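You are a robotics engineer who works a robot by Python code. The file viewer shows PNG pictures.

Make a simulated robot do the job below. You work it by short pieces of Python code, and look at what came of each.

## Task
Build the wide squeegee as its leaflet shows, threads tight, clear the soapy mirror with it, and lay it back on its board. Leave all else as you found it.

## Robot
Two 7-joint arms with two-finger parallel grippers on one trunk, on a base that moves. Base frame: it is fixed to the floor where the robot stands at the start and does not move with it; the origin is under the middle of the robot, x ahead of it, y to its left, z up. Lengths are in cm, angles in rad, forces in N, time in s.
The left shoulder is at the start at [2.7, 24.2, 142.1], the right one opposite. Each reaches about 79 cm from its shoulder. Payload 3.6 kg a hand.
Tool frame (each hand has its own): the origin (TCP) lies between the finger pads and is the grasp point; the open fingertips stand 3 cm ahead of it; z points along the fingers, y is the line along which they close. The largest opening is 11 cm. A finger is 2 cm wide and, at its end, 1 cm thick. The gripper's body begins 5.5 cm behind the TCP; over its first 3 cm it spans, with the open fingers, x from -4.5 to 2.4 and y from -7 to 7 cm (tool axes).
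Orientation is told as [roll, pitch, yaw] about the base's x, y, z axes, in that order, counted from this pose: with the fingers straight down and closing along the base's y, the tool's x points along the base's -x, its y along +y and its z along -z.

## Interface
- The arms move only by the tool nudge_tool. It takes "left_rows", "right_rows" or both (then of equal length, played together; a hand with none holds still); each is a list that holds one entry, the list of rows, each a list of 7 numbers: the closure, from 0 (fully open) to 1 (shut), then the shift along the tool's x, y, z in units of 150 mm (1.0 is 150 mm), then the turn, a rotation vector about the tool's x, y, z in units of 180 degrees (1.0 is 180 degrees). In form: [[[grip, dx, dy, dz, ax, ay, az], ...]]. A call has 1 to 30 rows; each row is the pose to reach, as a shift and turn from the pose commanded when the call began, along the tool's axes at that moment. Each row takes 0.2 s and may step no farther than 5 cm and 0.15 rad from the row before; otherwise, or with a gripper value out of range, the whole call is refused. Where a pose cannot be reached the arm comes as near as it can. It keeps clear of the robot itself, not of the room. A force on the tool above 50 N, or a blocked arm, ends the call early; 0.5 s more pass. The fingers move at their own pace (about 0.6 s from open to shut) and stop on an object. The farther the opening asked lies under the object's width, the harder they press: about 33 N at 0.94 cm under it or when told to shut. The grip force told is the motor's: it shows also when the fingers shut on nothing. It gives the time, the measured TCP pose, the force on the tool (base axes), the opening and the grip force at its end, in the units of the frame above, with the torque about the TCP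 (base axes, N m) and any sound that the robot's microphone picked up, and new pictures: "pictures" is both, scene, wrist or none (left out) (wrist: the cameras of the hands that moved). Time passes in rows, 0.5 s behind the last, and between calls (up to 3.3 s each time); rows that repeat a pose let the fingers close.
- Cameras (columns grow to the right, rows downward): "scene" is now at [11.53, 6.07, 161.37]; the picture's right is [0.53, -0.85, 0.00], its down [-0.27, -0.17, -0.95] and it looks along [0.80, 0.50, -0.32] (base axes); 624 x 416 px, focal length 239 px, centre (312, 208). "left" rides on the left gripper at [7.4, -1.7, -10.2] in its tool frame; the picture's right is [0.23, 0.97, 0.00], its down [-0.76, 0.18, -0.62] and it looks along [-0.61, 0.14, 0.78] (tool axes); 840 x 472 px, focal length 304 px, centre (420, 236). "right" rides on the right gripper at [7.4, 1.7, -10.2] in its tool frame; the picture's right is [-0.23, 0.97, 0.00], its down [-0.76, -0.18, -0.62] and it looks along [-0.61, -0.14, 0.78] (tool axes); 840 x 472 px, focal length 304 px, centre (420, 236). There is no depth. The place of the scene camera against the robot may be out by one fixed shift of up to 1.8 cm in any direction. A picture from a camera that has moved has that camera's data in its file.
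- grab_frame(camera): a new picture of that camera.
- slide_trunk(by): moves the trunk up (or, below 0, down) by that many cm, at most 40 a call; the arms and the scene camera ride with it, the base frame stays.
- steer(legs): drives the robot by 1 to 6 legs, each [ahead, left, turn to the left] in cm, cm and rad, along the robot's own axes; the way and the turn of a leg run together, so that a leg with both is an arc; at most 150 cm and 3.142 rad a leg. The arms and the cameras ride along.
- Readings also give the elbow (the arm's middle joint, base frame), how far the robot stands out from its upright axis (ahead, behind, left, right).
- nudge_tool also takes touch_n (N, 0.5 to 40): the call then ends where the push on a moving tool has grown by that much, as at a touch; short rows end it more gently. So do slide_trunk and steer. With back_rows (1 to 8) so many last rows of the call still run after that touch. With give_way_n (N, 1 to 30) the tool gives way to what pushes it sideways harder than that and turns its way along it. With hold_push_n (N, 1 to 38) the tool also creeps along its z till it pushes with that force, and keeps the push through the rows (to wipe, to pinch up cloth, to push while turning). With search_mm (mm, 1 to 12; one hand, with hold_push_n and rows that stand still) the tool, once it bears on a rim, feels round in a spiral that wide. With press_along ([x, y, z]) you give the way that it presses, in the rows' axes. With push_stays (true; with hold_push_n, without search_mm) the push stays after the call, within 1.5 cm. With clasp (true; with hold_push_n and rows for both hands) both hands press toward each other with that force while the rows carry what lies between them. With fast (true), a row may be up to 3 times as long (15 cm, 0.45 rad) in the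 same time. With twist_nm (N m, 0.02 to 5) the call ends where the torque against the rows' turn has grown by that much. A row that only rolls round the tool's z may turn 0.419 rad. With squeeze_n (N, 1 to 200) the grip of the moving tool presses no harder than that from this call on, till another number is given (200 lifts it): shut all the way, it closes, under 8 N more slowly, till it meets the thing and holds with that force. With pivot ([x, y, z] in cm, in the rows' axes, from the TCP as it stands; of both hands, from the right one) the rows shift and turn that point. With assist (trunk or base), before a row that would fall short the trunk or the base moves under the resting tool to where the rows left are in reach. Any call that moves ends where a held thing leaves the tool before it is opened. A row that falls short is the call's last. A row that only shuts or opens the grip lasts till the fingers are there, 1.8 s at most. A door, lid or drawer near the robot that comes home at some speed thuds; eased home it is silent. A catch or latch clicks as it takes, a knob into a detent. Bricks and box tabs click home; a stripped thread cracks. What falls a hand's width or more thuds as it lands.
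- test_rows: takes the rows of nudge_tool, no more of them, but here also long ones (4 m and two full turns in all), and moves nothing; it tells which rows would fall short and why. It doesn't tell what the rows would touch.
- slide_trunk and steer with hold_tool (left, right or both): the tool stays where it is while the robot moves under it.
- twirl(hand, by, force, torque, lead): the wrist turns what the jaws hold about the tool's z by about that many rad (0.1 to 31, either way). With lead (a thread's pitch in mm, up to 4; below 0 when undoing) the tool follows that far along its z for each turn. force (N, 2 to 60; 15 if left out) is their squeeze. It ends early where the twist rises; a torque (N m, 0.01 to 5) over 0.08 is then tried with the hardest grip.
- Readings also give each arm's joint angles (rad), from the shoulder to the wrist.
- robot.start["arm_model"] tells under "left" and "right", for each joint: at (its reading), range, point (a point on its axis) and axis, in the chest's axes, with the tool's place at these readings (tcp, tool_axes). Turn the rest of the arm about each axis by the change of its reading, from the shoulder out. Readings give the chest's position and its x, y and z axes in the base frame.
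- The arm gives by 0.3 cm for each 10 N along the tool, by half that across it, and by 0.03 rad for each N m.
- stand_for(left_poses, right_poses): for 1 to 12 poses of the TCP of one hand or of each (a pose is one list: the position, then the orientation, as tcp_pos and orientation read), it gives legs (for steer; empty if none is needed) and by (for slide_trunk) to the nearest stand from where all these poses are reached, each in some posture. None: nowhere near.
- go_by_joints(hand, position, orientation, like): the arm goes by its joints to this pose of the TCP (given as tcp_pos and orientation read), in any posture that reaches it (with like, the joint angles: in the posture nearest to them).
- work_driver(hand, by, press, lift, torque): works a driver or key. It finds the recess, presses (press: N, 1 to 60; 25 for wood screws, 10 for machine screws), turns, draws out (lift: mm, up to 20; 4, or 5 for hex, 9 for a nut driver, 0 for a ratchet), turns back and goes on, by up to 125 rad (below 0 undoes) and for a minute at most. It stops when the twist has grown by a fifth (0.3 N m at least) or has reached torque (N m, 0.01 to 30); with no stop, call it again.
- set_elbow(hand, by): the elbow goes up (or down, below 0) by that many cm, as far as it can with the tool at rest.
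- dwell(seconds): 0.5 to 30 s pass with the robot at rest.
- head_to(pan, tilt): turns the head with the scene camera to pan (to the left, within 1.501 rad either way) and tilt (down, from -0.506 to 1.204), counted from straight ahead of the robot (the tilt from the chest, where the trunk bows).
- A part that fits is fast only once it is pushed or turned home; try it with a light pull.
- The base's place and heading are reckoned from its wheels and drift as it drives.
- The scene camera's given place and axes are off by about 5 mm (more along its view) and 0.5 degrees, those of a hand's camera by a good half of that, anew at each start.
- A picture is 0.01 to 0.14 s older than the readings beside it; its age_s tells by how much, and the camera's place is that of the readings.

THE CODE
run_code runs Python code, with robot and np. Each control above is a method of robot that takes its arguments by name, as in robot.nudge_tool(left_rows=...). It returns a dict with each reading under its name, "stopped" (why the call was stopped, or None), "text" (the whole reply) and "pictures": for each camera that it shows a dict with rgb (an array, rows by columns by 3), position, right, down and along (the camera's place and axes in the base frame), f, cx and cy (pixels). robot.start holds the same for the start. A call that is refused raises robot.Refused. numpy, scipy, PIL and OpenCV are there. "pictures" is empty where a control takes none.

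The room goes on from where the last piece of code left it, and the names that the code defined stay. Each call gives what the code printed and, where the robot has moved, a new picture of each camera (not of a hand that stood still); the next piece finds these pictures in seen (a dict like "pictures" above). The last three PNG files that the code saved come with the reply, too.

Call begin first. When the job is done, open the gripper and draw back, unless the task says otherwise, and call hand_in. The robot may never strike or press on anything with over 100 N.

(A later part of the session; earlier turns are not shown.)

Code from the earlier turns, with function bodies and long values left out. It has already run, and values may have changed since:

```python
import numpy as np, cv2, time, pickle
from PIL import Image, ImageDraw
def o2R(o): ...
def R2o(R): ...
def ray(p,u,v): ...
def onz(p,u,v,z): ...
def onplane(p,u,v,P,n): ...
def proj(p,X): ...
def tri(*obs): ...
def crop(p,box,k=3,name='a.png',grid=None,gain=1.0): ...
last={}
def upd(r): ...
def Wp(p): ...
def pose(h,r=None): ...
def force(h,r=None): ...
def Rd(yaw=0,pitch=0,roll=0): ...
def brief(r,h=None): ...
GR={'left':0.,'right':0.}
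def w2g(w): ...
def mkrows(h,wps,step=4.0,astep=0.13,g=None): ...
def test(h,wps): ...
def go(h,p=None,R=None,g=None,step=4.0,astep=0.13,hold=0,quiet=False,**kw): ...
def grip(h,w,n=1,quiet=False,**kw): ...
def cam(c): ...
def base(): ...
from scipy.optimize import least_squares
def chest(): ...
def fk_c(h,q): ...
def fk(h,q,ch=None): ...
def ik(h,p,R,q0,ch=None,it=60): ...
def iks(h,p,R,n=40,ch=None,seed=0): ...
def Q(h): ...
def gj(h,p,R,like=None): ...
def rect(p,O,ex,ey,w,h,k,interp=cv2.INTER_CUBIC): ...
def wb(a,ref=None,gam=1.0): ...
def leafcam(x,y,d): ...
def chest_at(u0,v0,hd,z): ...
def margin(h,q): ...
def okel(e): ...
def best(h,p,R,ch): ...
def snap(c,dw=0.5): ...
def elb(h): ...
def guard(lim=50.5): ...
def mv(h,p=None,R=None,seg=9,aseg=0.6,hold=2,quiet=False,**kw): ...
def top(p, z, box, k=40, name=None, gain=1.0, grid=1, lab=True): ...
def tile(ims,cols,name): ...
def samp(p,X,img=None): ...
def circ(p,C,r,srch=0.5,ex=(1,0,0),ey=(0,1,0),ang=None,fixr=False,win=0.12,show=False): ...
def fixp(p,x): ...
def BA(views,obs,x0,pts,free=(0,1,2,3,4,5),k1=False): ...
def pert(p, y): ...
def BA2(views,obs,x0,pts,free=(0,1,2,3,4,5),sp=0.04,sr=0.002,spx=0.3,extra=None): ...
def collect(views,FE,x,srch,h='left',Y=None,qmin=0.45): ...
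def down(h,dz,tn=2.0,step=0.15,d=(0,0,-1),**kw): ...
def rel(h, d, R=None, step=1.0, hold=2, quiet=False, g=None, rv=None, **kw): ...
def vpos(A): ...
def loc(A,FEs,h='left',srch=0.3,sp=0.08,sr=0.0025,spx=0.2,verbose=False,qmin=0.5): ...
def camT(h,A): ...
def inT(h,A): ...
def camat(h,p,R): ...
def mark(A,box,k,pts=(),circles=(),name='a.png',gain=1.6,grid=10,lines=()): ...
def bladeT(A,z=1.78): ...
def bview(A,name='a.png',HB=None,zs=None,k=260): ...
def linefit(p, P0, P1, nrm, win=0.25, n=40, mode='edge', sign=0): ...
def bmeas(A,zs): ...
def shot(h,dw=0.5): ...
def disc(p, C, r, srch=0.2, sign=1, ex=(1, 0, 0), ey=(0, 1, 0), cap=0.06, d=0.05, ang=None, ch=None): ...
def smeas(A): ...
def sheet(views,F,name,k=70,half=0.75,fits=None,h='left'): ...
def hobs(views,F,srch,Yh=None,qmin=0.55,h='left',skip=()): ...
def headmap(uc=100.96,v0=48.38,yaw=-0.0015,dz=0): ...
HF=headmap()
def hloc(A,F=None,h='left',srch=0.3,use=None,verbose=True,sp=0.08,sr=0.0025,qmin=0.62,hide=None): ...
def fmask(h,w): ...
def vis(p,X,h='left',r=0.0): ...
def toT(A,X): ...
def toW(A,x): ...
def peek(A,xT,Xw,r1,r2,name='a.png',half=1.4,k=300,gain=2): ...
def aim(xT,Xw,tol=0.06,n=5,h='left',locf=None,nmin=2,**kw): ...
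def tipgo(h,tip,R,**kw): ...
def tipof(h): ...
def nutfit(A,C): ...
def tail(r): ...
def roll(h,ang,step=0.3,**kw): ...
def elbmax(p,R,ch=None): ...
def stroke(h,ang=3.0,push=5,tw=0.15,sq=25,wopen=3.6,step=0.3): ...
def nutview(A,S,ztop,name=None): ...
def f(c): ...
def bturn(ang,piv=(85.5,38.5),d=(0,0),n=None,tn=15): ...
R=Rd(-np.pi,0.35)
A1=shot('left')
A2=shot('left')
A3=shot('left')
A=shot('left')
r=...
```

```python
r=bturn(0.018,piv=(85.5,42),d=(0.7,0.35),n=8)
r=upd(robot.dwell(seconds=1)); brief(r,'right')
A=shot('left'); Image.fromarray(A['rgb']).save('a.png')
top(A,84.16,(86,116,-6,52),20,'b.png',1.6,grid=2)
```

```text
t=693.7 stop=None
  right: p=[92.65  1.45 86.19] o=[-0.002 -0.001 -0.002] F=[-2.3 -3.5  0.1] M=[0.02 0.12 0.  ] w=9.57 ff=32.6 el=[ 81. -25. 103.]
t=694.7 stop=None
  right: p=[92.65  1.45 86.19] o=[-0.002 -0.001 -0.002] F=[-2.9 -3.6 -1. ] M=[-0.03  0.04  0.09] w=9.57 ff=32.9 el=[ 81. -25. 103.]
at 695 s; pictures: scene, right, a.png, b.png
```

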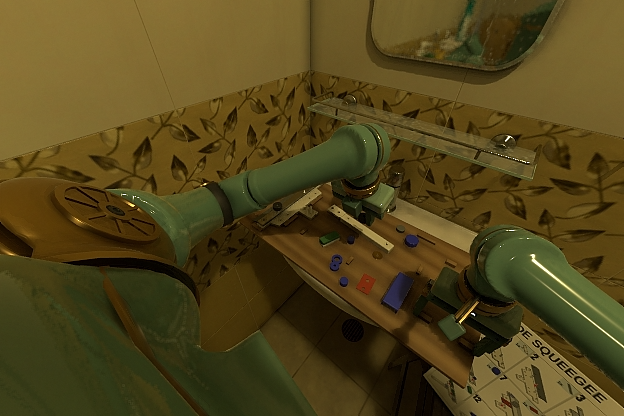

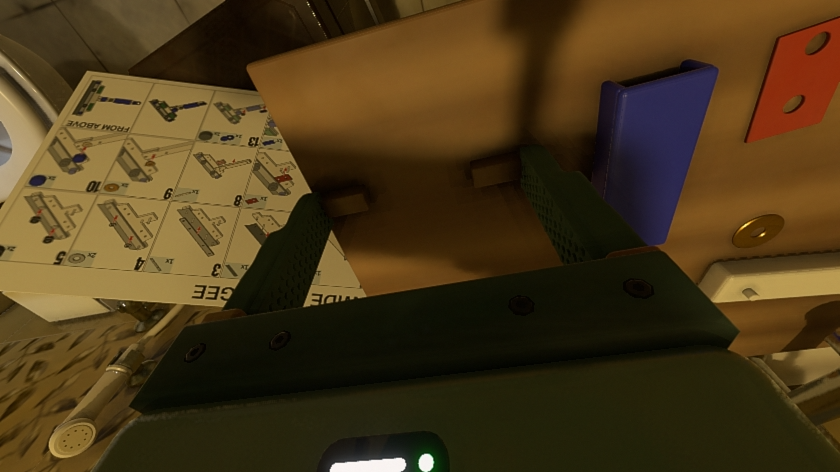

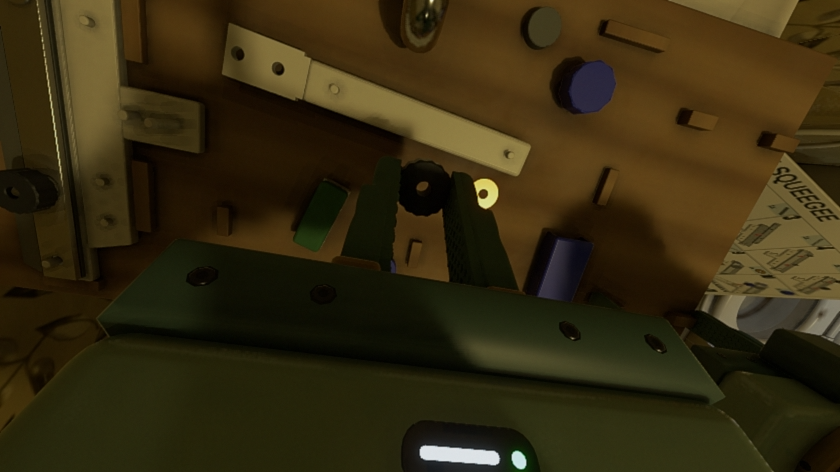

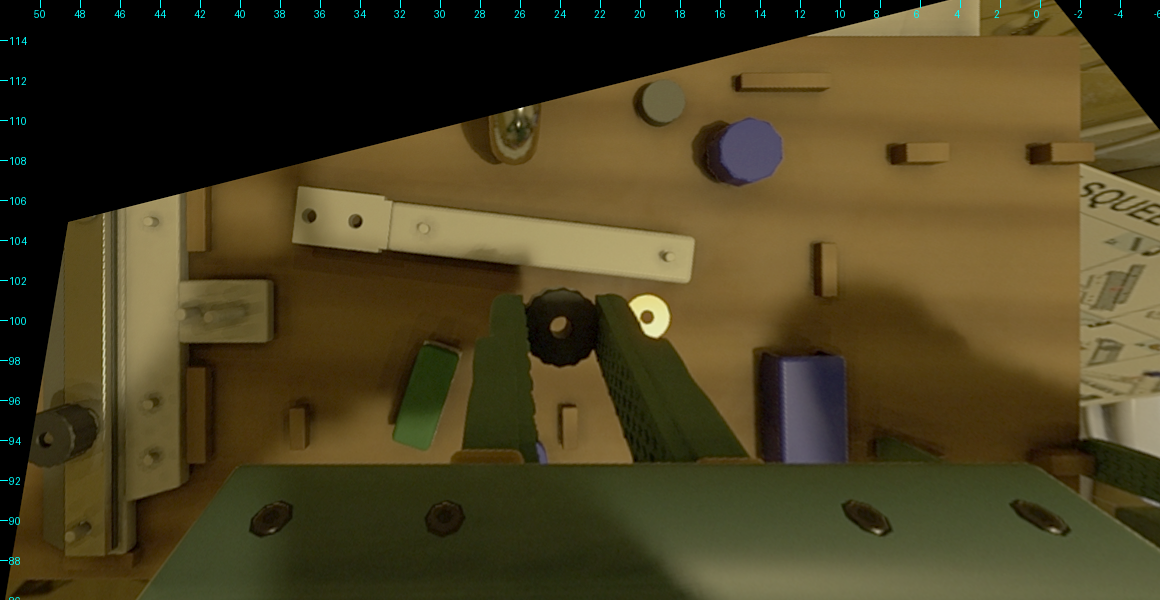

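```python
r=rel('right',(-0.05,-0.08,0),quiet=True)
r=upd(robot.slide_trunk(by=10,hold_tool='right')); brief(r); print(chest()[0],Q('left'),Q('right'))
```

```text
t=698.2 stop=None
  left: p=[ 99.81  25.1  103.62] o=[ 0.001  0.351 -3.14 ] F=[ 0.6 -0.7 -1.1] M=[ 0.02 -0.03  0.  ] w=2.29 ff=12.8 el=[ 78.  49. 116.]
  right: p=[92.64  1.43 86.16] o=[ 0.004 -0.004 -0.003] F=[ 0.4  0.6 -0.4] M=[ 0.18 -0.12  0.23] w=9.57 ff=33.3 el=[ 76. -22. 109.]
[ 51.177   3.752 126.29 ] [ 1.051  0.963 -0.977  2.023  1.634 -1.962 -1.456] [ 1.058  0.009 -1.401  1.213  1.518 -1.803  1.587]
at 698 s; pictures: scene, left
```

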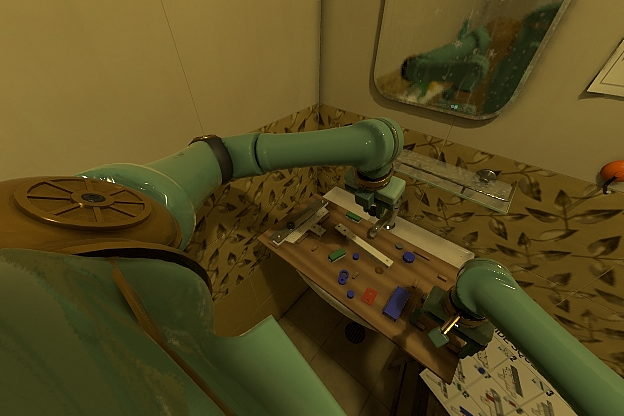

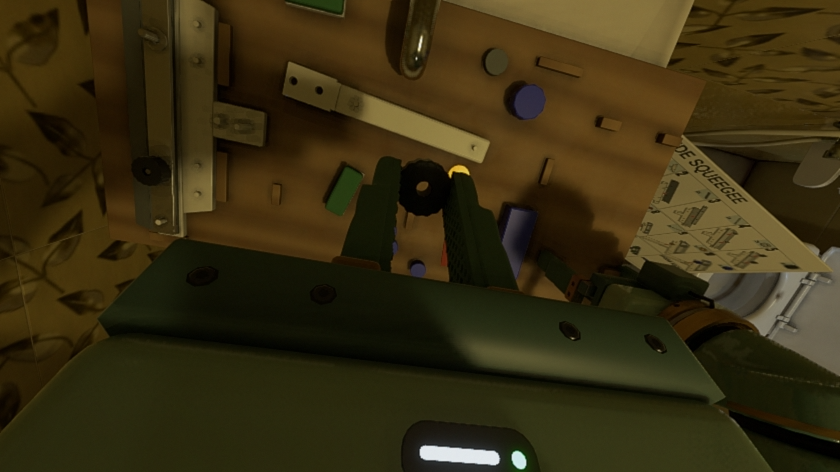

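```python
R=Rd(-np.pi,0.35)
print(elbmax((99.45,34.2,86.3),R),elbmax((94.9,47.4,87.8),Rd()),elbmax((105.9,47.4,87.8),Rd()))
r=mv('left',(99.45,30,92),R)
r=mv('left',(99.45,34.2,89),R)
A=shot('left'); top(A,83.7,(94,108,26,42),50,'a.png',1.8)
```

```text
(np.float64(51.9), np.float64(42.9)) (np.float64(55.0), np.float64(47.2)) (np.float64(47.7), np.float64(56.5))
t=701.2 stop=None
  left: p=[99.4  29.84 92.03] o=[ 0.001  0.351 -3.14 ] F=[-0.1 -0.4  0.5] M=[ 0.   -0.02  0.02] w=2.28 ff=12.4 el=[ 73.  51. 113.]
   elbow [ 73.  51. 113.] -> [ 70.  46. 105.] 
t=703.2 stop=None
  left: p=[99.47 34.16 89.07] o=[ 0.001  0.351 -3.139] F=[-0.4  0.6 -0.9] M=[-0.02  0.02  0.  ] w=2.28 ff=12.9 el=[ 67.  48. 105.]
at 704 s; pictures: scene, left, a.png
```

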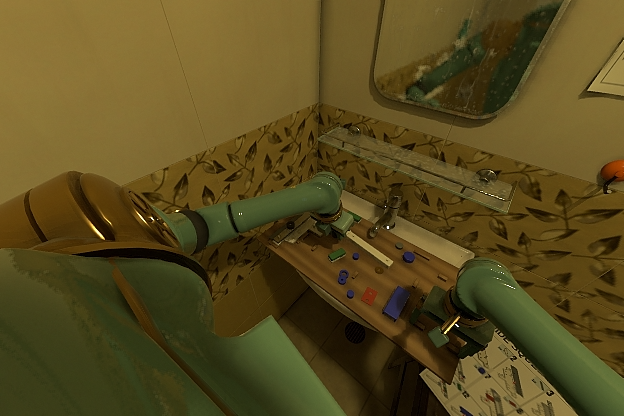

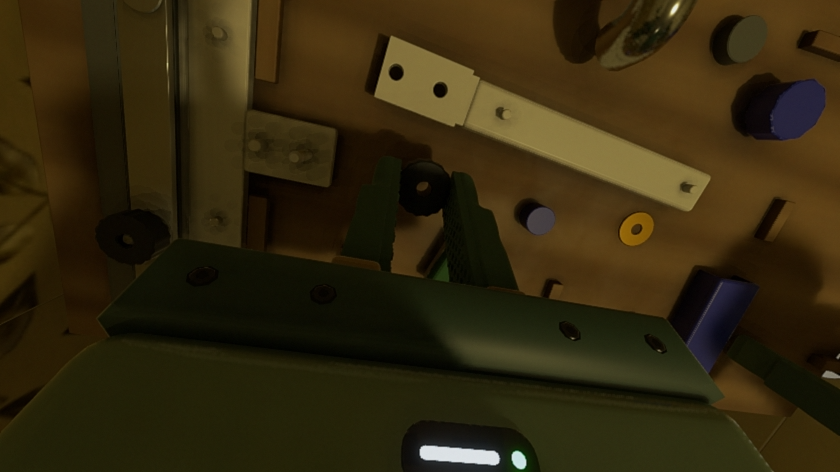

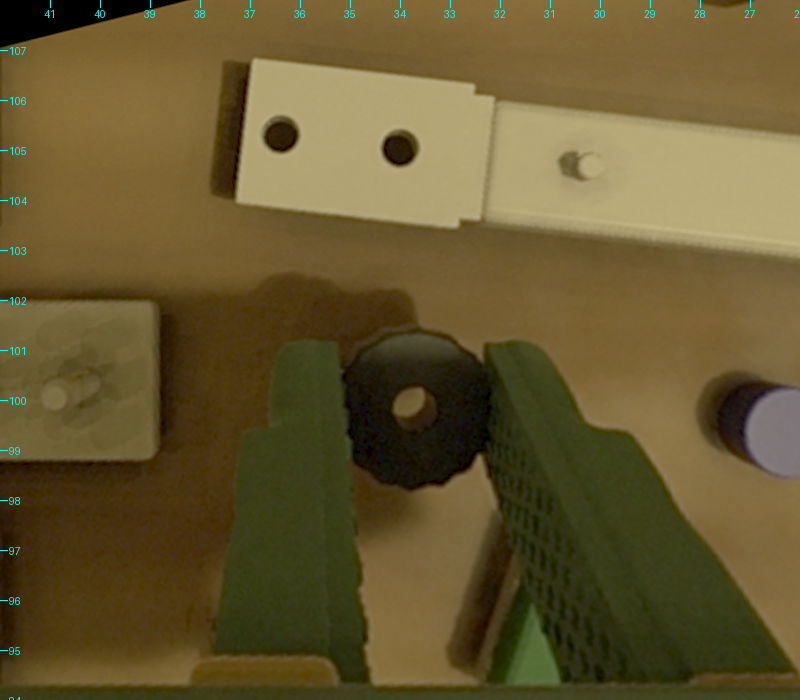

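```python
r=mv('left',(99.5,34.4,86.9),R,step=1)
r=down('left',0.75,tn=2.8,step=0.1)
r=upd(robot.dwell(seconds=0.6)); brief(r,'left')
if pose('left')[0][2]<86.5:
    r=grip('left',3.5,n=3)
    r=rel('left',(-0.7,0,3.5),quiet=True)
    A=shot('left'); top(A,84.32,(94,108,26,42),50,'a.png',1.8)
```

```text
t=704.8 stop=None
  left: p=[99.6  34.42 87.04] o=[0.003 0.349 3.135] F=[-0.4  0.   0.5] M=[ 0.    0.01 -0.03] w=2.28 ff=12.1 el=[ 67.  48. 105.]
t=707.4 stop=stopped in row 8 (left hand): the force on the tool changed by as much as was asked; the commanded pose now lies on the row's line, as far along as the tool got
  left: p=[99.55 34.28 86.27] o=[0.003 0.349 3.135] F=[-0.4 -0.9  0. ] M=[-0.    0.02 -0.04] w=2.28 ff=12.7 el=[ 67.  47. 105.]
t=708.0 stop=None
  left: p=[99.57 34.3  86.24] o=[0.002 0.351 3.135] F=[ 0.1 -1.1  0.8] M=[-0.01  0.   -0.01] w=2.28 ff=12.4 el=[ 67.  47. 105.]
t=709.0 stop=None
  left: p=[99.61 34.31 86.25] o=[0.001 0.349 3.135] F=[ 1.2 -0.6 -0.2] M=[-0.01 -0.01  0.  ] w=3.5 ff=0.1 el=[ 67.  47. 104.]
at 711 s; pictures: scene, left, a.png
```

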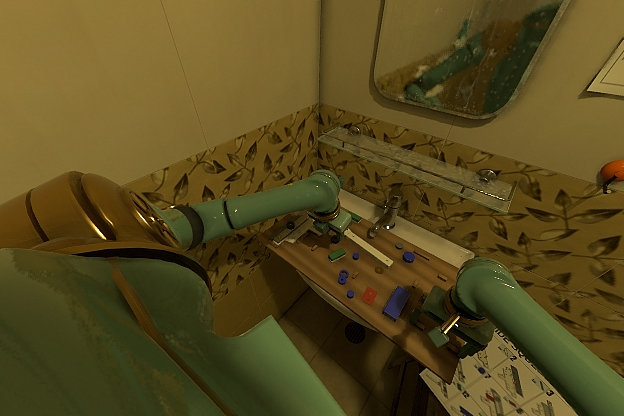

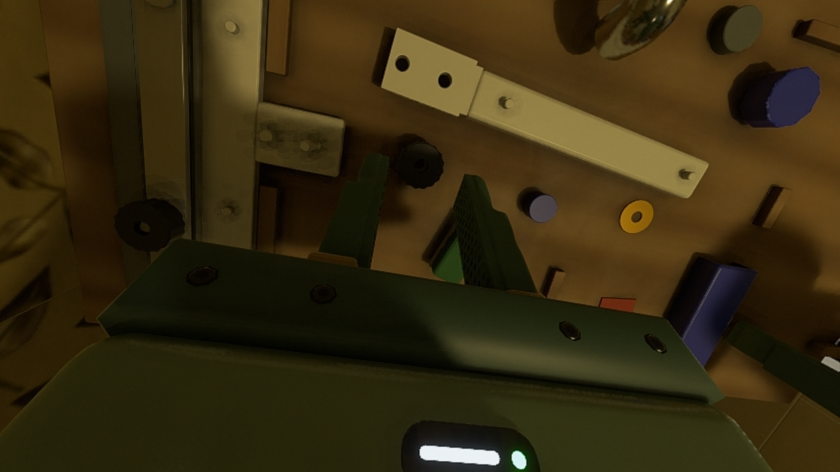

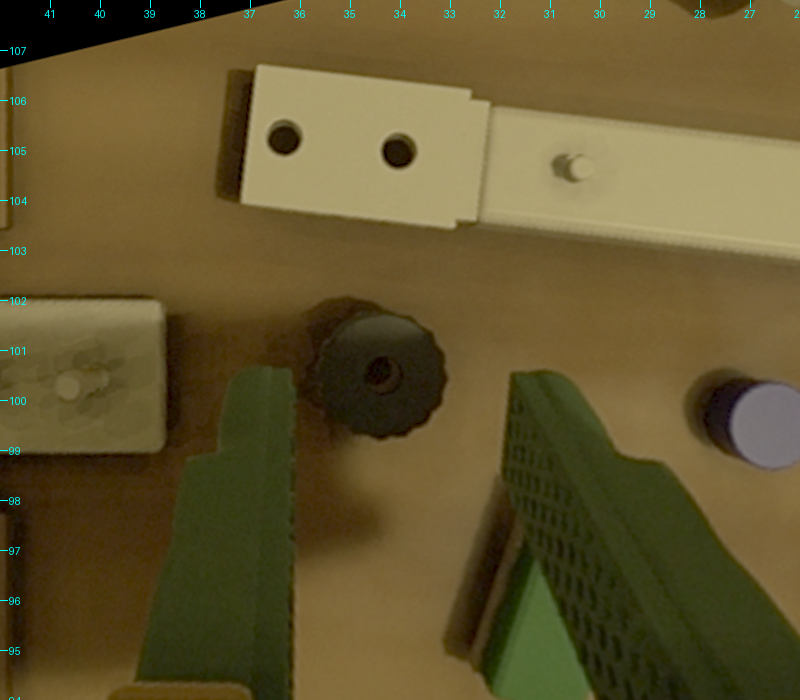

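```python
r=mv('left',(100,36,93),Rd(-np.pi,0.0))
q=Q('left'); q2=q.copy(); q2[6]+=0.3; print(q, R2o(fk('left',q)[1]),R2o(fk('left',q2)[1]))
sgn=np.sign(((R2o(fk('left',q2)[1])[2]-R2o(fk('left',q)[1])[2])+np.pi)%(2*np.pi)-np.pi)
r=mv('left',(100,38,93),Rd(-np.pi+sgn*np.pi/2,0.0),quiet=True)
r=mv('left',(100,42,92),Rd(0,0.0)); print(Q('left'))
r=grip('left',6,n=2,quiet=True)
A=shot('left'); top(A,84.16,(86,114,34,54),40,'a.png',1.8)
```

```text
t=712.0 stop=None
  left: p=[99.85 36.02 92.99] o=[ 0.001  0.002 -3.141] F=[-0.3 -0.7 -0.5] M=[-0.01 -0.01  0.02] w=3.5 ff=0.0 el=[ 74.  47. 109.]
[ 0.63   0.85  -0.499  1.597  1.71  -2.147 -1.899] [0.    0.002 3.141] [ 0.001  0.001 -2.842]
t=720.6 stop=None
  left: p=[99.89 41.92 91.99] o=[-0.003  0.     0.002] F=[-0.3 -0.2 -1. ] M=[0.01 0.01 0.03] w=3.5 ff=0.1 el=[ 72.  50. 112.]
[ 0.639  0.993 -0.571  1.497  1.716 -1.937  1.019]
at 722 s; pictures: scene, left, a.png
```

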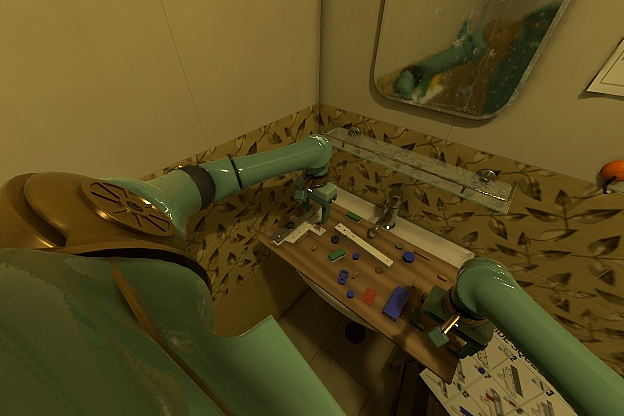

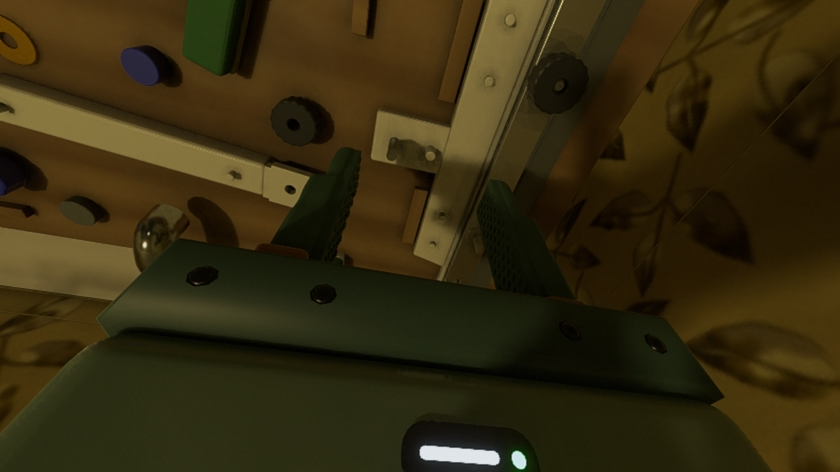

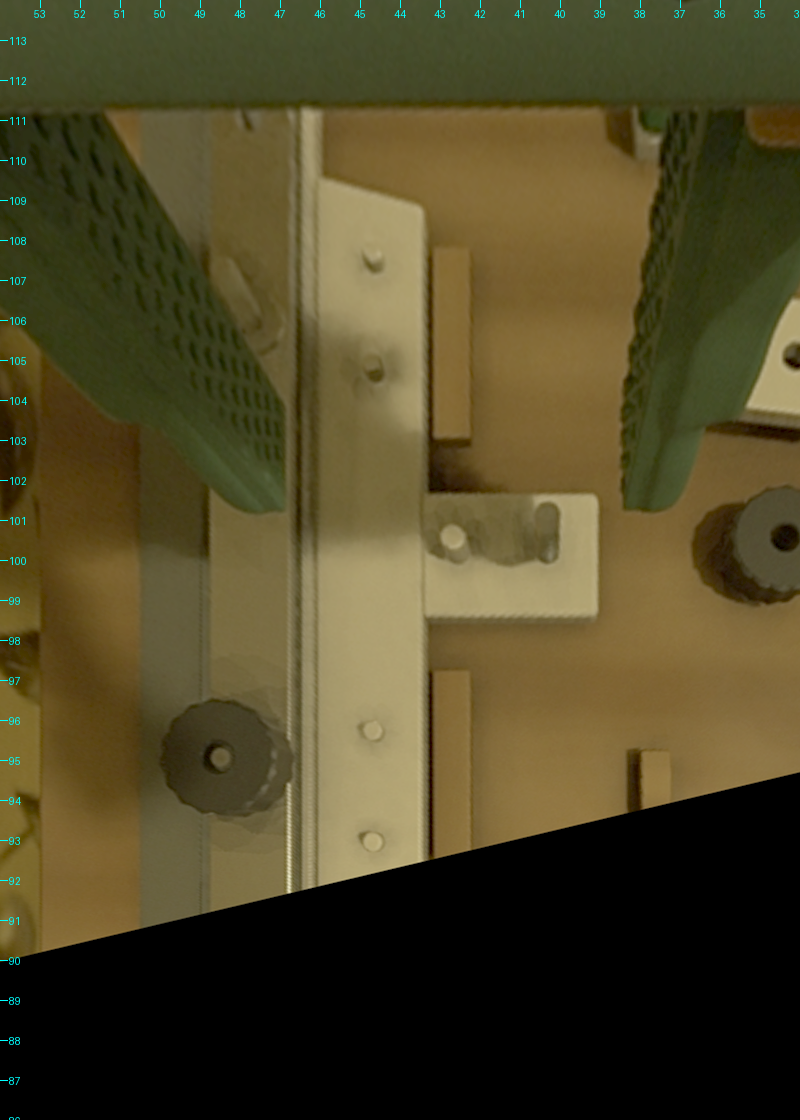

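```python
src='''
def fithead(views,x0,use=('q1','q2','q3','q4','P1','P2','TP'),srch=0.3,verbose=True):
    global HF,HX
    F=headmap(*x0); obs=[]
    for i,A in enumerate(views):
        for k in use:
            if vis(A,F[k][0],A.get('h','left'),0.3):
                f=disc(A,F[k][0],F[k][1],srch,cap=0.02,d=0.06)
                if f['q']>0.65: obs.append((i,k,f['C']))
    def res(x):
        G=headmap(*x); return np.r_[np.array([(G[k][0]-C)[:2] for i,k,C in obs]).ravel(),(x[2]-x0[2])*0.5]
    s=least_squares(res,np.array(x0,float),loss='soft_l1',f_scale=0.06)
    if verbose: print('head',s.x.round(4),[(i,k,round(float(np.linalg.norm(e)),2)) for (i,k,C),e in zip(obs,res(s.x)[:-1].reshape(-1,2))])
    HX=s.x; HF=headmap(*s.x); return s.x
'''
open('h22.py','w').write(src); exec(src)
VV=[A]
for z in (126,129,132): print(z,elbmax((94.9,47.6,88),Rd(),chest_at(*base(),z)),elbmax((105.85,47.6,88),Rd(),chest_at(*base(),z)))
r=mv('left',(98,45,91),Rd()); VV.append(shot('left'))
r=grip('left',3.5,n=2,quiet=True)
r=mv('left',(94.86,47.56,90.2),Rd()); VV.append(shot('left'))
fithead(VV,(100.35,47.62,0))
A,ks=hloc(VV[-1]); print(toT(A,HF['S1'][0]))
tile([nutview(hloc(a,verbose=False)[0],HF['S1'][0],86.35) for a in VV],3,'a.png')
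```

```text
126 (np.float64(55.7), np.float64(46.7)) (np.float64(48.8), np.float64(56.0))
129 (np.float64(54.8), np.float64(48.5)) (np.float64(46.7), np.float64(57.6))
132 (np.float64(53.7), np.float64(50.4)) (np.float64(43.4), np.float64(59.3))
t=723.0 stop=None
  left: p=[98.05 45.11 91.18] o=[ 0.004  0.005 -0.001] F=[ 0.2 -0.7 -0.6] M=[-0.    0.02  0.05] w=5.98 ff=0.1 el=[ 70.  52. 113.]
   elbow [ 70.  52. 113.] -> [ 70.  47. 105.] 
t=727.7 stop=None
  left: p=[94.73 47.7  90.37] o=[ 0.002 -0.003  0.001] F=[1.1 1.2 0.7] M=[-0.   -0.03  0.02] w=3.46 ff=0.0 el=[ 66.  48. 104.]
head [100.299  47.637   0.004] [(0, 'q1', 0.04), (0, 'q2', 0.05), (0, 'q4', 0.14), (0, 'TP', 0.05), (1, 'q1', 0.09), (1, 'q2', 0.06), (1, 'q3', 0.04), (1, 'q4', 0.11), (1, 'TP', 0.05), (2, 'q1', 0.09), (2, 'P1', 0.09)]
   hloc [('P1', 0.3), ('q1', 0.3)] [ 0.09  0.01 -0.04] [ 0.4 -0.6  1.1]
[ 0.014 -0.115  4.181]
at 728 s; pictures: scene, left, a.png
```

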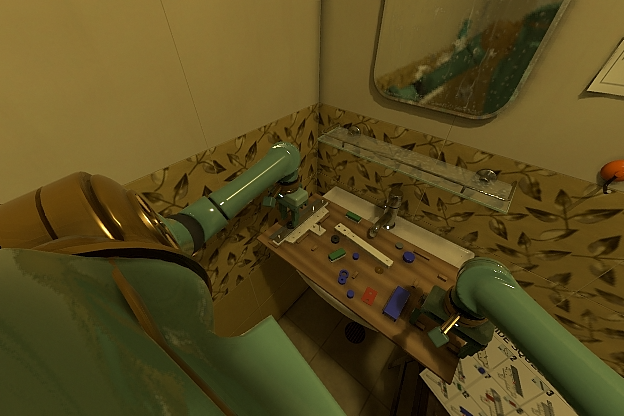

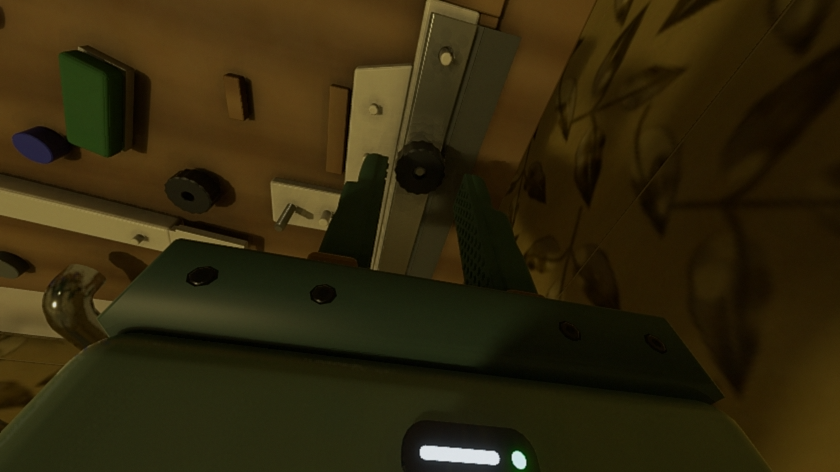

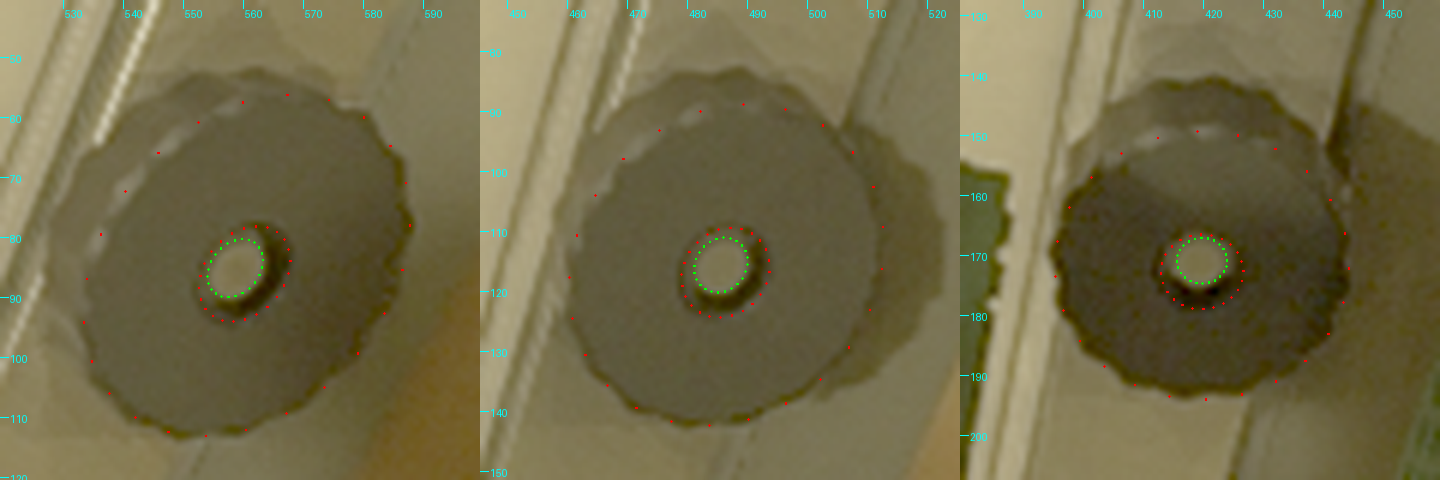

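```python
r=upd(robot.slide_trunk(by=4.5,hold_tool='both')); brief(r); print(chest()[0])
S=HF['S1'][0]
r=mv('left',(S[0],S[1]-0.06,88.45),Rd(),step=0.6)
A,e,m=aim(np.array([0,0.06,88.45-86.14]),S,n=3)
def tw(by,torque=0.06,force=15,lead=1.0):
    r=upd(robot.twirl(hand='left',by=by,force=force,torque=torque,lead=lead)); brief(r); tail(r); print('  q',Q('left')); GR['left']=w2g(last['left_gripper_width']); return r
r=tw(6.28)
```

```text
t=729.6 stop=None
  left: p=[94.9  47.71 90.24] o=[ 0.002 -0.001  0.001] F=[ 0.4 -0.6  0. ] M=[-0.03  0.04 -0.01] w=3.46 ff=0.2 el=[ 66.  46. 108.]
  right: p=[92.62  1.42 86.15] o=[ 0.006 -0.003 -0.   ] F=[ 1.7  1.6 -1.1] M=[ 0.01  0.04 -0.02] w=9.57 ff=33.1 el=[ 74. -20. 112.]
[ 50.394   3.943 130.54 ]
t=730.7 stop=None
  left: p=[94.74 47.5  88.46] o=[ 0.003  0.002 -0.002] F=[ 0.5  0.  -0.1] M=[-0.01 -0.01  0.  ] w=3.46 ff=0.0 el=[ 66.  46. 107.]
   hloc [('P1', 0.4), ('q1', 0.7)] [-0.05  0.06 -0.11] [ 0.7 -0.4  1.8]
  aim err [ 0.124 -0.004  0.113] mean [ 0.124 -0.004  0.113] o [ 0.004 -0.    -0.   ]
   hloc [('P1', 0.4), ('q1', 0.5)] [ 0.1   0.01 -0.02] [ 0.3 -0.9  2.5]
  aim err [-0.109  0.055 -0.068] mean [-0.054  0.027 -0.034] o [ 0.003 -0.001  0.001]
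   hloc [('P1', 0.2), ('q1', 0.2)] [-0.01 -0.02 -0.01] [ 0.  -0.3  1.3]
  aim err [-0.025  0.007 -0.003] mean [-0.008  0.002 -0.001] o [ 0.003 -0.    -0.001]
t=751.3 stop=None
  left: p=[94.87 47.42 88.34] o=[ 0.    -0.008  3.14 ] F=[-0.1  0.1  0.9] M=[-0.04  0.    0.  ] w=3.69 ff=0.1 el=[ 67.  52. 114.]
  right: p=[92.62  1.42 86.15] o=[ 0.006 -0.003 -0.   ] F=[0.1 1.3 0.7] M=[ 0.08 -0.08  0.09] w=9.57 ff=33.8 el=[ 74. -20. 112.]
fingers rolled: 6.283 | strokes: 3
  q [ 0.335  1.004 -0.433  1.41   1.553 -1.677 -2.391]
at 751 s; pictures: scene, left
```

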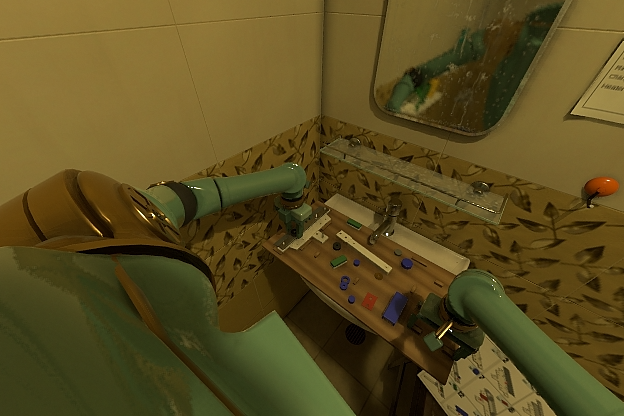

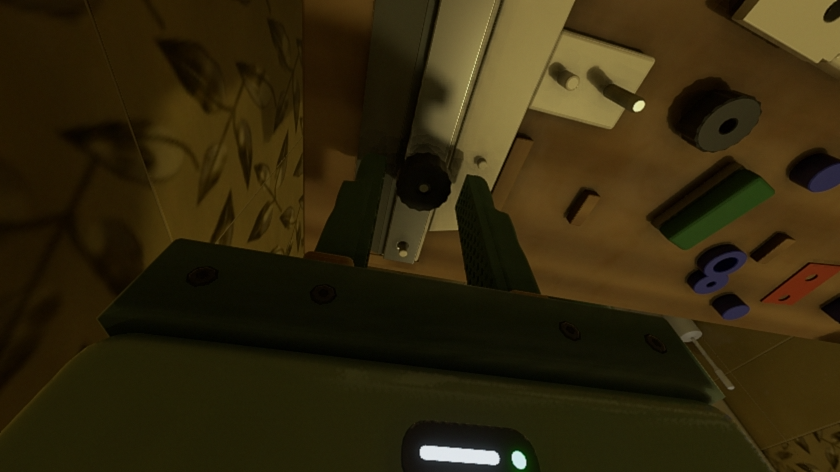

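```python
def nutcheck(k,z,name=None,fit=True):
    A=shot('left')
    if fit: fithead([A],HX)
    A,ks=hloc(A); S=HF[k][0]; print(' stud in tool',toT(A,S).round(2))
    return nutview(A,S,z,name)
ims=[nutcheck('S1',86.23)]
for i in range(2):
    r=tw(6.28)
    ims.append(nutcheck('S1',86.13-0.1*i))
    if r['stopped'] or elb('left')[1]>54.3 or 'fingers rolled: 6.28' not in r['text']: break
tile(ims,3,'a.png')
```

```text
head [100.33   47.475   0.   ] [(0, 'q2', 0.0), (0, 'P1', 0.0)]
   hloc [('P1', 0.0), ('q2', 0.0), ('TP', 0.0)] [0. 0. 0.] [-0.1 -0.2 -0.4]
 stud in tool [-0.02 -0.05  2.21]
t=773.2 stop=the twist at the wrist rose to the torque asked for
  left: p=[94.74 47.6  88.46] o=[-0.006  0.008 -1.273] F=[-0.5 -0.5  0.4] M=[-0.01  0.04  0.  ] w=3.66 ff=0.1 el=[ 67.  52. 115.]
  right: p=[92.61  1.41 86.15] o=[ 0.006 -0.003 -0.   ] F=[ 0.1  1.8 -0.3] M=[ 0.06 -0.06  0.04] w=9.57 ff=32.2 el=[ 74. -20. 112.]
fingers rolled: 1.658 | strokes: 3 | stopped: the twist at the wrist rose to the torque asked for
  q [ 0.368  1.047 -0.52   1.419  1.574 -1.625 -0.515]
head [100.22  47.48   0.  ] [(0, 'P2', 0.0)]
   hloc [('P2', 0.5), ('q2', 0.4), ('TP', 0.7)] [-0.1   0.06  0.  ] [ 1.3 -2.1 -1.2]
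 stud in tool [-0.21  0.03  2.32]
at 774 s; pictures: scene, left, a.png
```

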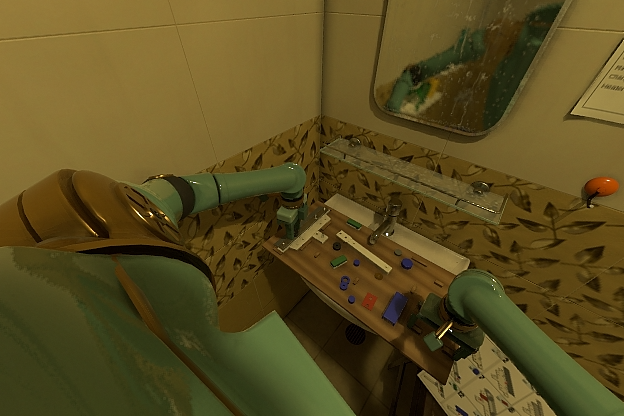

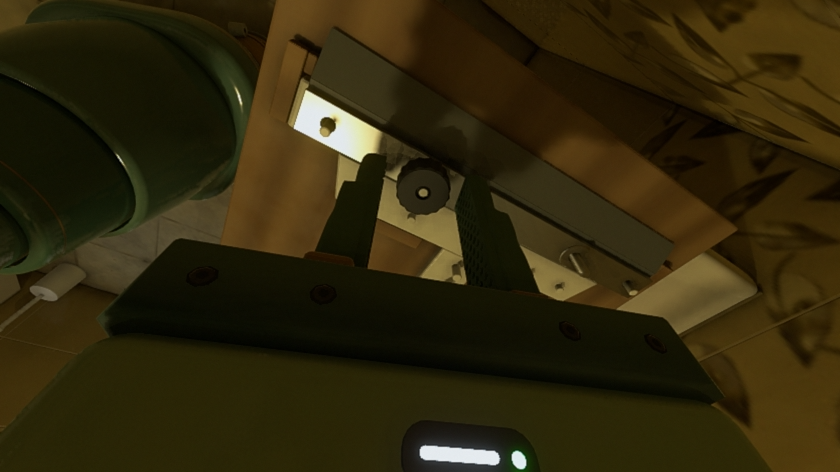

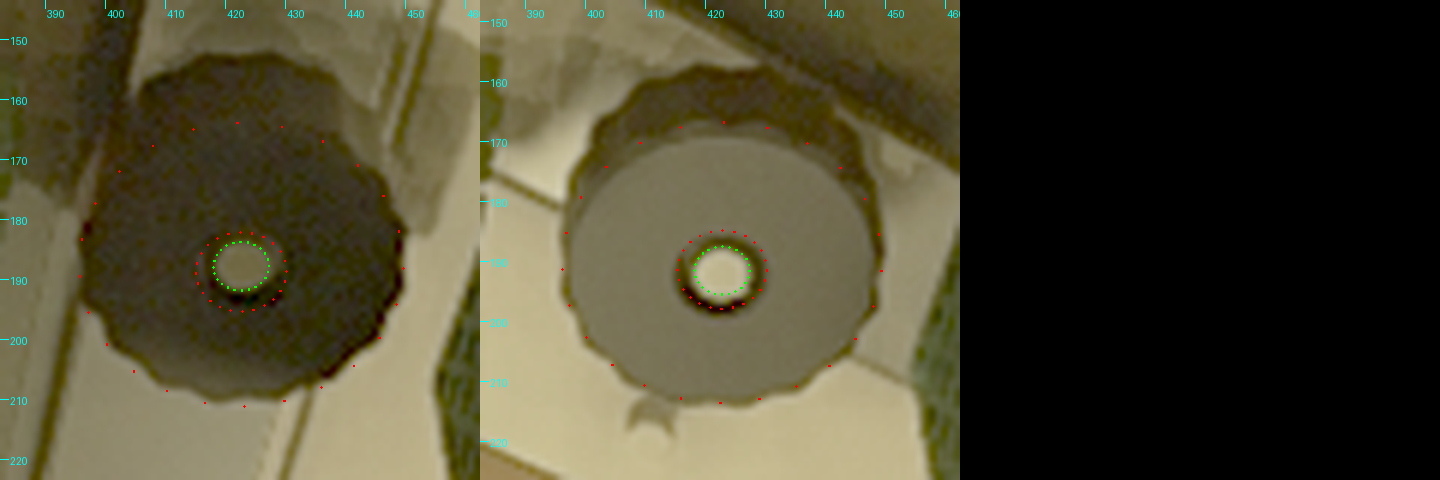

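```python
p,R=pose('left')
r=rel('left',R@np.array([-0.19,-0.03,0.1]))
r=tw(3.0,torque=0.15)
print(r['text'])
ims=[nutcheck('S1',86.1,fit=False)]
tile(ims,1,'a.png')
```

```text
t=774.4 stop=None
  left: p=[94.93 47.35 88.48] o=[-0.006  0.008 -1.273] F=[ 0.   0.3 -0.5] M=[ 0.   -0.02 -0.03] w=3.66 ff=0.0 el=[ 67.  52. 115.]
t=797.2 stop=the twist at the wrist rose to the torque asked for
  left: p=[95.09 47.4  88.37] o=[-0.006  0.006 -1.869] F=[ 0.4 -0.  -0.3] M=[0.03 0.02 0.02] w=3.61 ff=0.0 el=[ 68.  53. 116.]
  right: p=[92.61  1.41 86.15] o=[ 0.006 -0.003 -0.   ] F=[ 0.4  0.9 -0.6] M=[ 0.09 -0.12  0.08] w=9.57 ff=33.1 el=[ 74. -20. 112.]
fingers rolled: 2.164 | strokes: 4 | stopped: the twist at the wrist rose to the torque asked for
  q [ 0.405  1.063 -0.581  1.415  1.581 -1.595 -1.108]
t: 797.2
left_tcp_pos: [72.06, 78.07, 88.37]
left_orientation: [-0.006, 0.006, -1.506]
left_force: [0.4, 0.1, -0.3]
left_mean force: [0.04, -0.19, -0.15]
left_moment: [0.02, 0.03, 0.02]
left_gripper_width: 3.61
left_finger_force: 0.0
left_joint angles: [0.405, 1.063, -0.581, 1.415, 1.581, -1.595, -1.108]
left_elbow: [44.61, 73.26, 115.75]
right_tcp_pos: [86.07, 34.2, 86.15]
right_orientation: [0.006, -0.003, 0.363]
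right_force: [0.0, 1.0, -0.6]
right_mean force: [-0.36, 1.59, -0.05]
right_moment: [0.13, -0.08, 0.08]
right_gripper_width: 9.57
right_finger_force: 33.1
right_joint angles: [0.986, -0.045, -1.412, 1.031, 1.422, -1.66, 1.433]
right_elbow: [76.18, 7.44, 112.0]
trunk travel left (down, up): [-41.9, 34.4]
robot x, y, heading: [43.15, 21.41, 0.213]
stands out: [49.9, 29.4, 59.9, 29.7]
chest position: [45.7, 21.57, 130.57]
chest axes: [[0.976, 0.2085, -0.0626], [-0.209, 0.9779, -0.0004], [0.0611, 0.0135, 0.998]]
head pan, tilt: [0.848, 0.749]
fingers rolled: 2.164
strokes: 4
stopped: the twist at the wrist rose to the torque asked for
   hloc [('P2', 1.0), ('q1', 0.1), ('q3', 0.4), ('q4', 0.4)] [-0.27  0.05 -0.08] [ 2.  -0.8 -3.3]
 stud in tool [-0.01 -0.08  2.15]
at 798 s; pictures: scene, left, a.png
```

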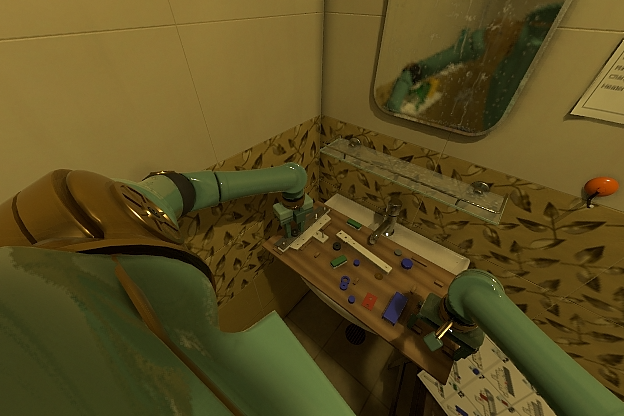

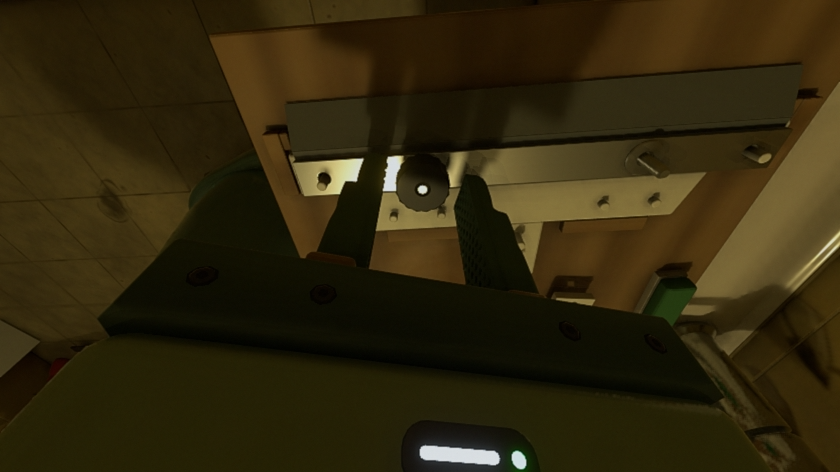

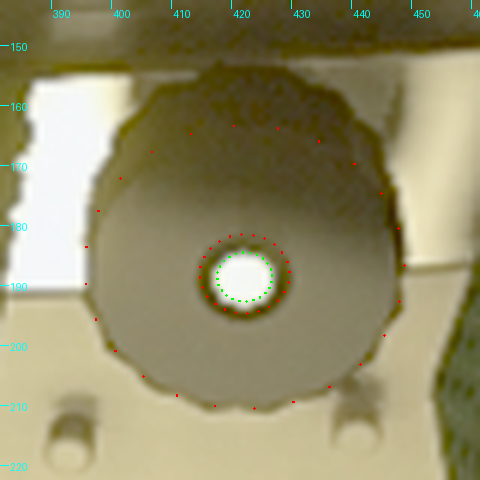

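```python
r=rel('left',(0,0,4),step=1.5,quiet=True)
r=mv('left',(95.5,42,93),Rd(-0.3,0),quiet=True)
r=mv('left',(95.5,42,93),Rd(1.35,-0.4),quiet=True)
R=Rd(1.35,-0.85); P=np.array([94.2,44.0,89.4]); c=camat('left',P,R); print(c['position'],proj(c,(94.85,47.5,84.6)))
r=mv('left',P+np.array([0,0,2]),R)
r=mv('left',P,R,step=1,touch_n=4)
A=shot('left'); u,v=proj(A,(94.85,47.5,85.2)).astype(int)
crop(A,(u-50,v-35,u+50,v+35),10,None,gain=2.2).rotate(180).save('a.png'); print(Q('left'))
```

```text
elbow [ 67.  54. 118.] -> [ 66.  49. 110.] 
[93.219 31.653 90.942] [428.858 136.744]
t=810.7 stop=None
  left: p=[94.2  43.98 91.5 ] o=[-0.006 -0.849  1.352] F=[-1.1 -0.   0. ] M=[-0.02  0.02 -0.01] w=3.61 ff=0.1 el=[ 64.  42. 104.]
t=812.0 stop=None
  left: p=[94.31 44.11 89.33] o=[ 0.007 -0.855  1.345] F=[ 0.3 -0.   1.7] M=[0.02 0.   0.01] w=3.61 ff=0.1 el=[ 65.  42. 104.]
[ 0.199  0.546 -0.33   1.635  0.501 -2.211  2.503]
at 813 s; pictures: scene, left, a.png
```

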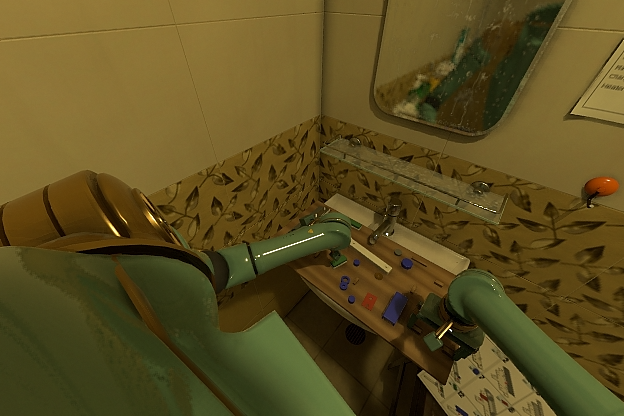

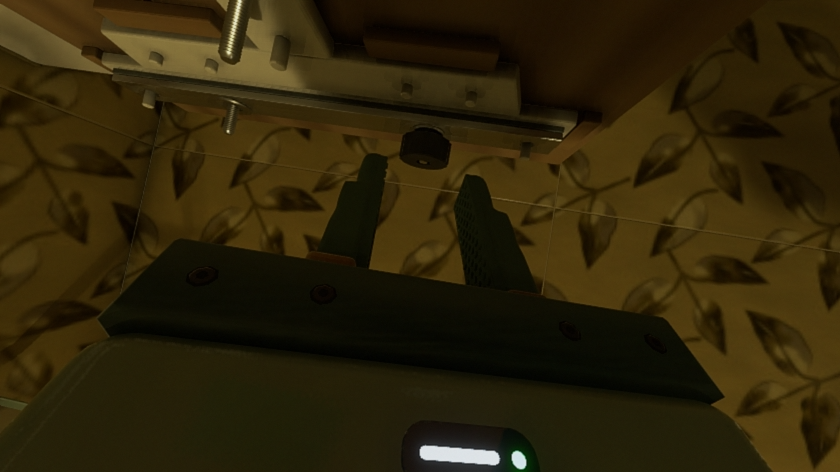

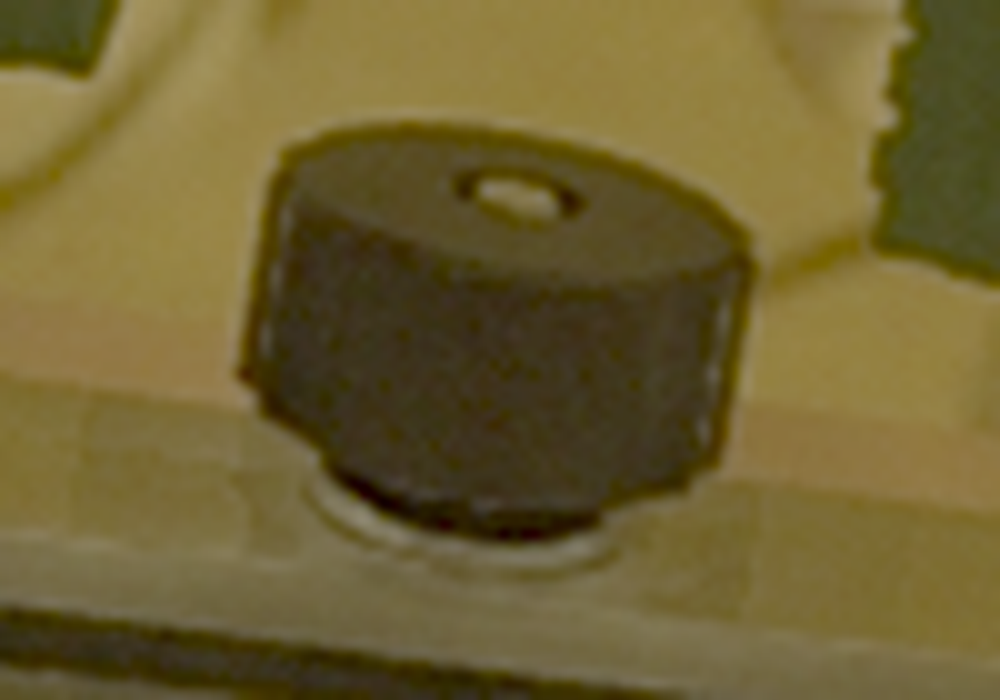

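```python
def sideview(A,S,name=None,zt=86.12):
    f=disc(A,(S[0],S[1],86.14),0.215,0.5,cap=0.02,d=0.08); C=f['C']; 
    # shift the camera so that the stud tip fits
    B=dict(A); B['position']=A['position']+(np.array([S[0],S[1],86.14])-C); print('shift',(np.array([S[0],S[1],86.14])-C).round(2),f['q'])
    u,v=proj(B,(S[0],S[1],85.2)).astype(int)
    im=mark(B,(u-36,v-30,u+36,v+30),11,circles=[((S[0],S[1],zt),1.2,'red'),((S[0],S[1],84.47),0.75,'yellow'),((S[0],S[1],84.47),0.87,'cyan'),((S[0],S[1],84.32),0.87,'lime')],name=None,gain=2.6,grid=None).rotate(180)
    if name: im.save(name)
    return im
S=np.array([94.85,47.5,86.14]); i1=sideview(A,S)
R=Rd(1.35,-1.05); P=np.array([94.3,45.0,89.3]); c=camat('left',P,R); print(c['position'],proj(c,(94.85,47.5,84.6)))
r=mv('left',P,R,step=1,touch_n=4)
As=[shot('left',0.5) for i in range(3)]; A2=dict(As[0]); A2['rgb']=np.mean([a['rgb'] for a in As],0).astype(np.uint8); A2.pop('_f',None)
i2=sideview(A2,S); tile([i1,i2],2,'a.png')
u,v=proj(A2,(94.85,47.5,85.2)).astype(int)
crop(A2,(u-50,v-35,u+50,v+35),10,None,gain=2.8).rotate(180).save('b.png')
```

```text
shift [0.01 0.43 0.  ] 0.99998623242343
[93.305 32.592 88.375] [435.227 114.654]
t=813.5 stop=None
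  left: p=[94.16 44.95 89.4 ] o=[-0.006 -1.047  1.358] F=[-0.3  0.3 -0.4] M=[ 0.    0.01 -0.01] w=3.61 ff=0.1 el=[ 65.  41. 104.]
shift [-0.04  0.48  0.  ] 0.9970929091921036
at 815 s; pictures: scene, left, a.png, b.png
```

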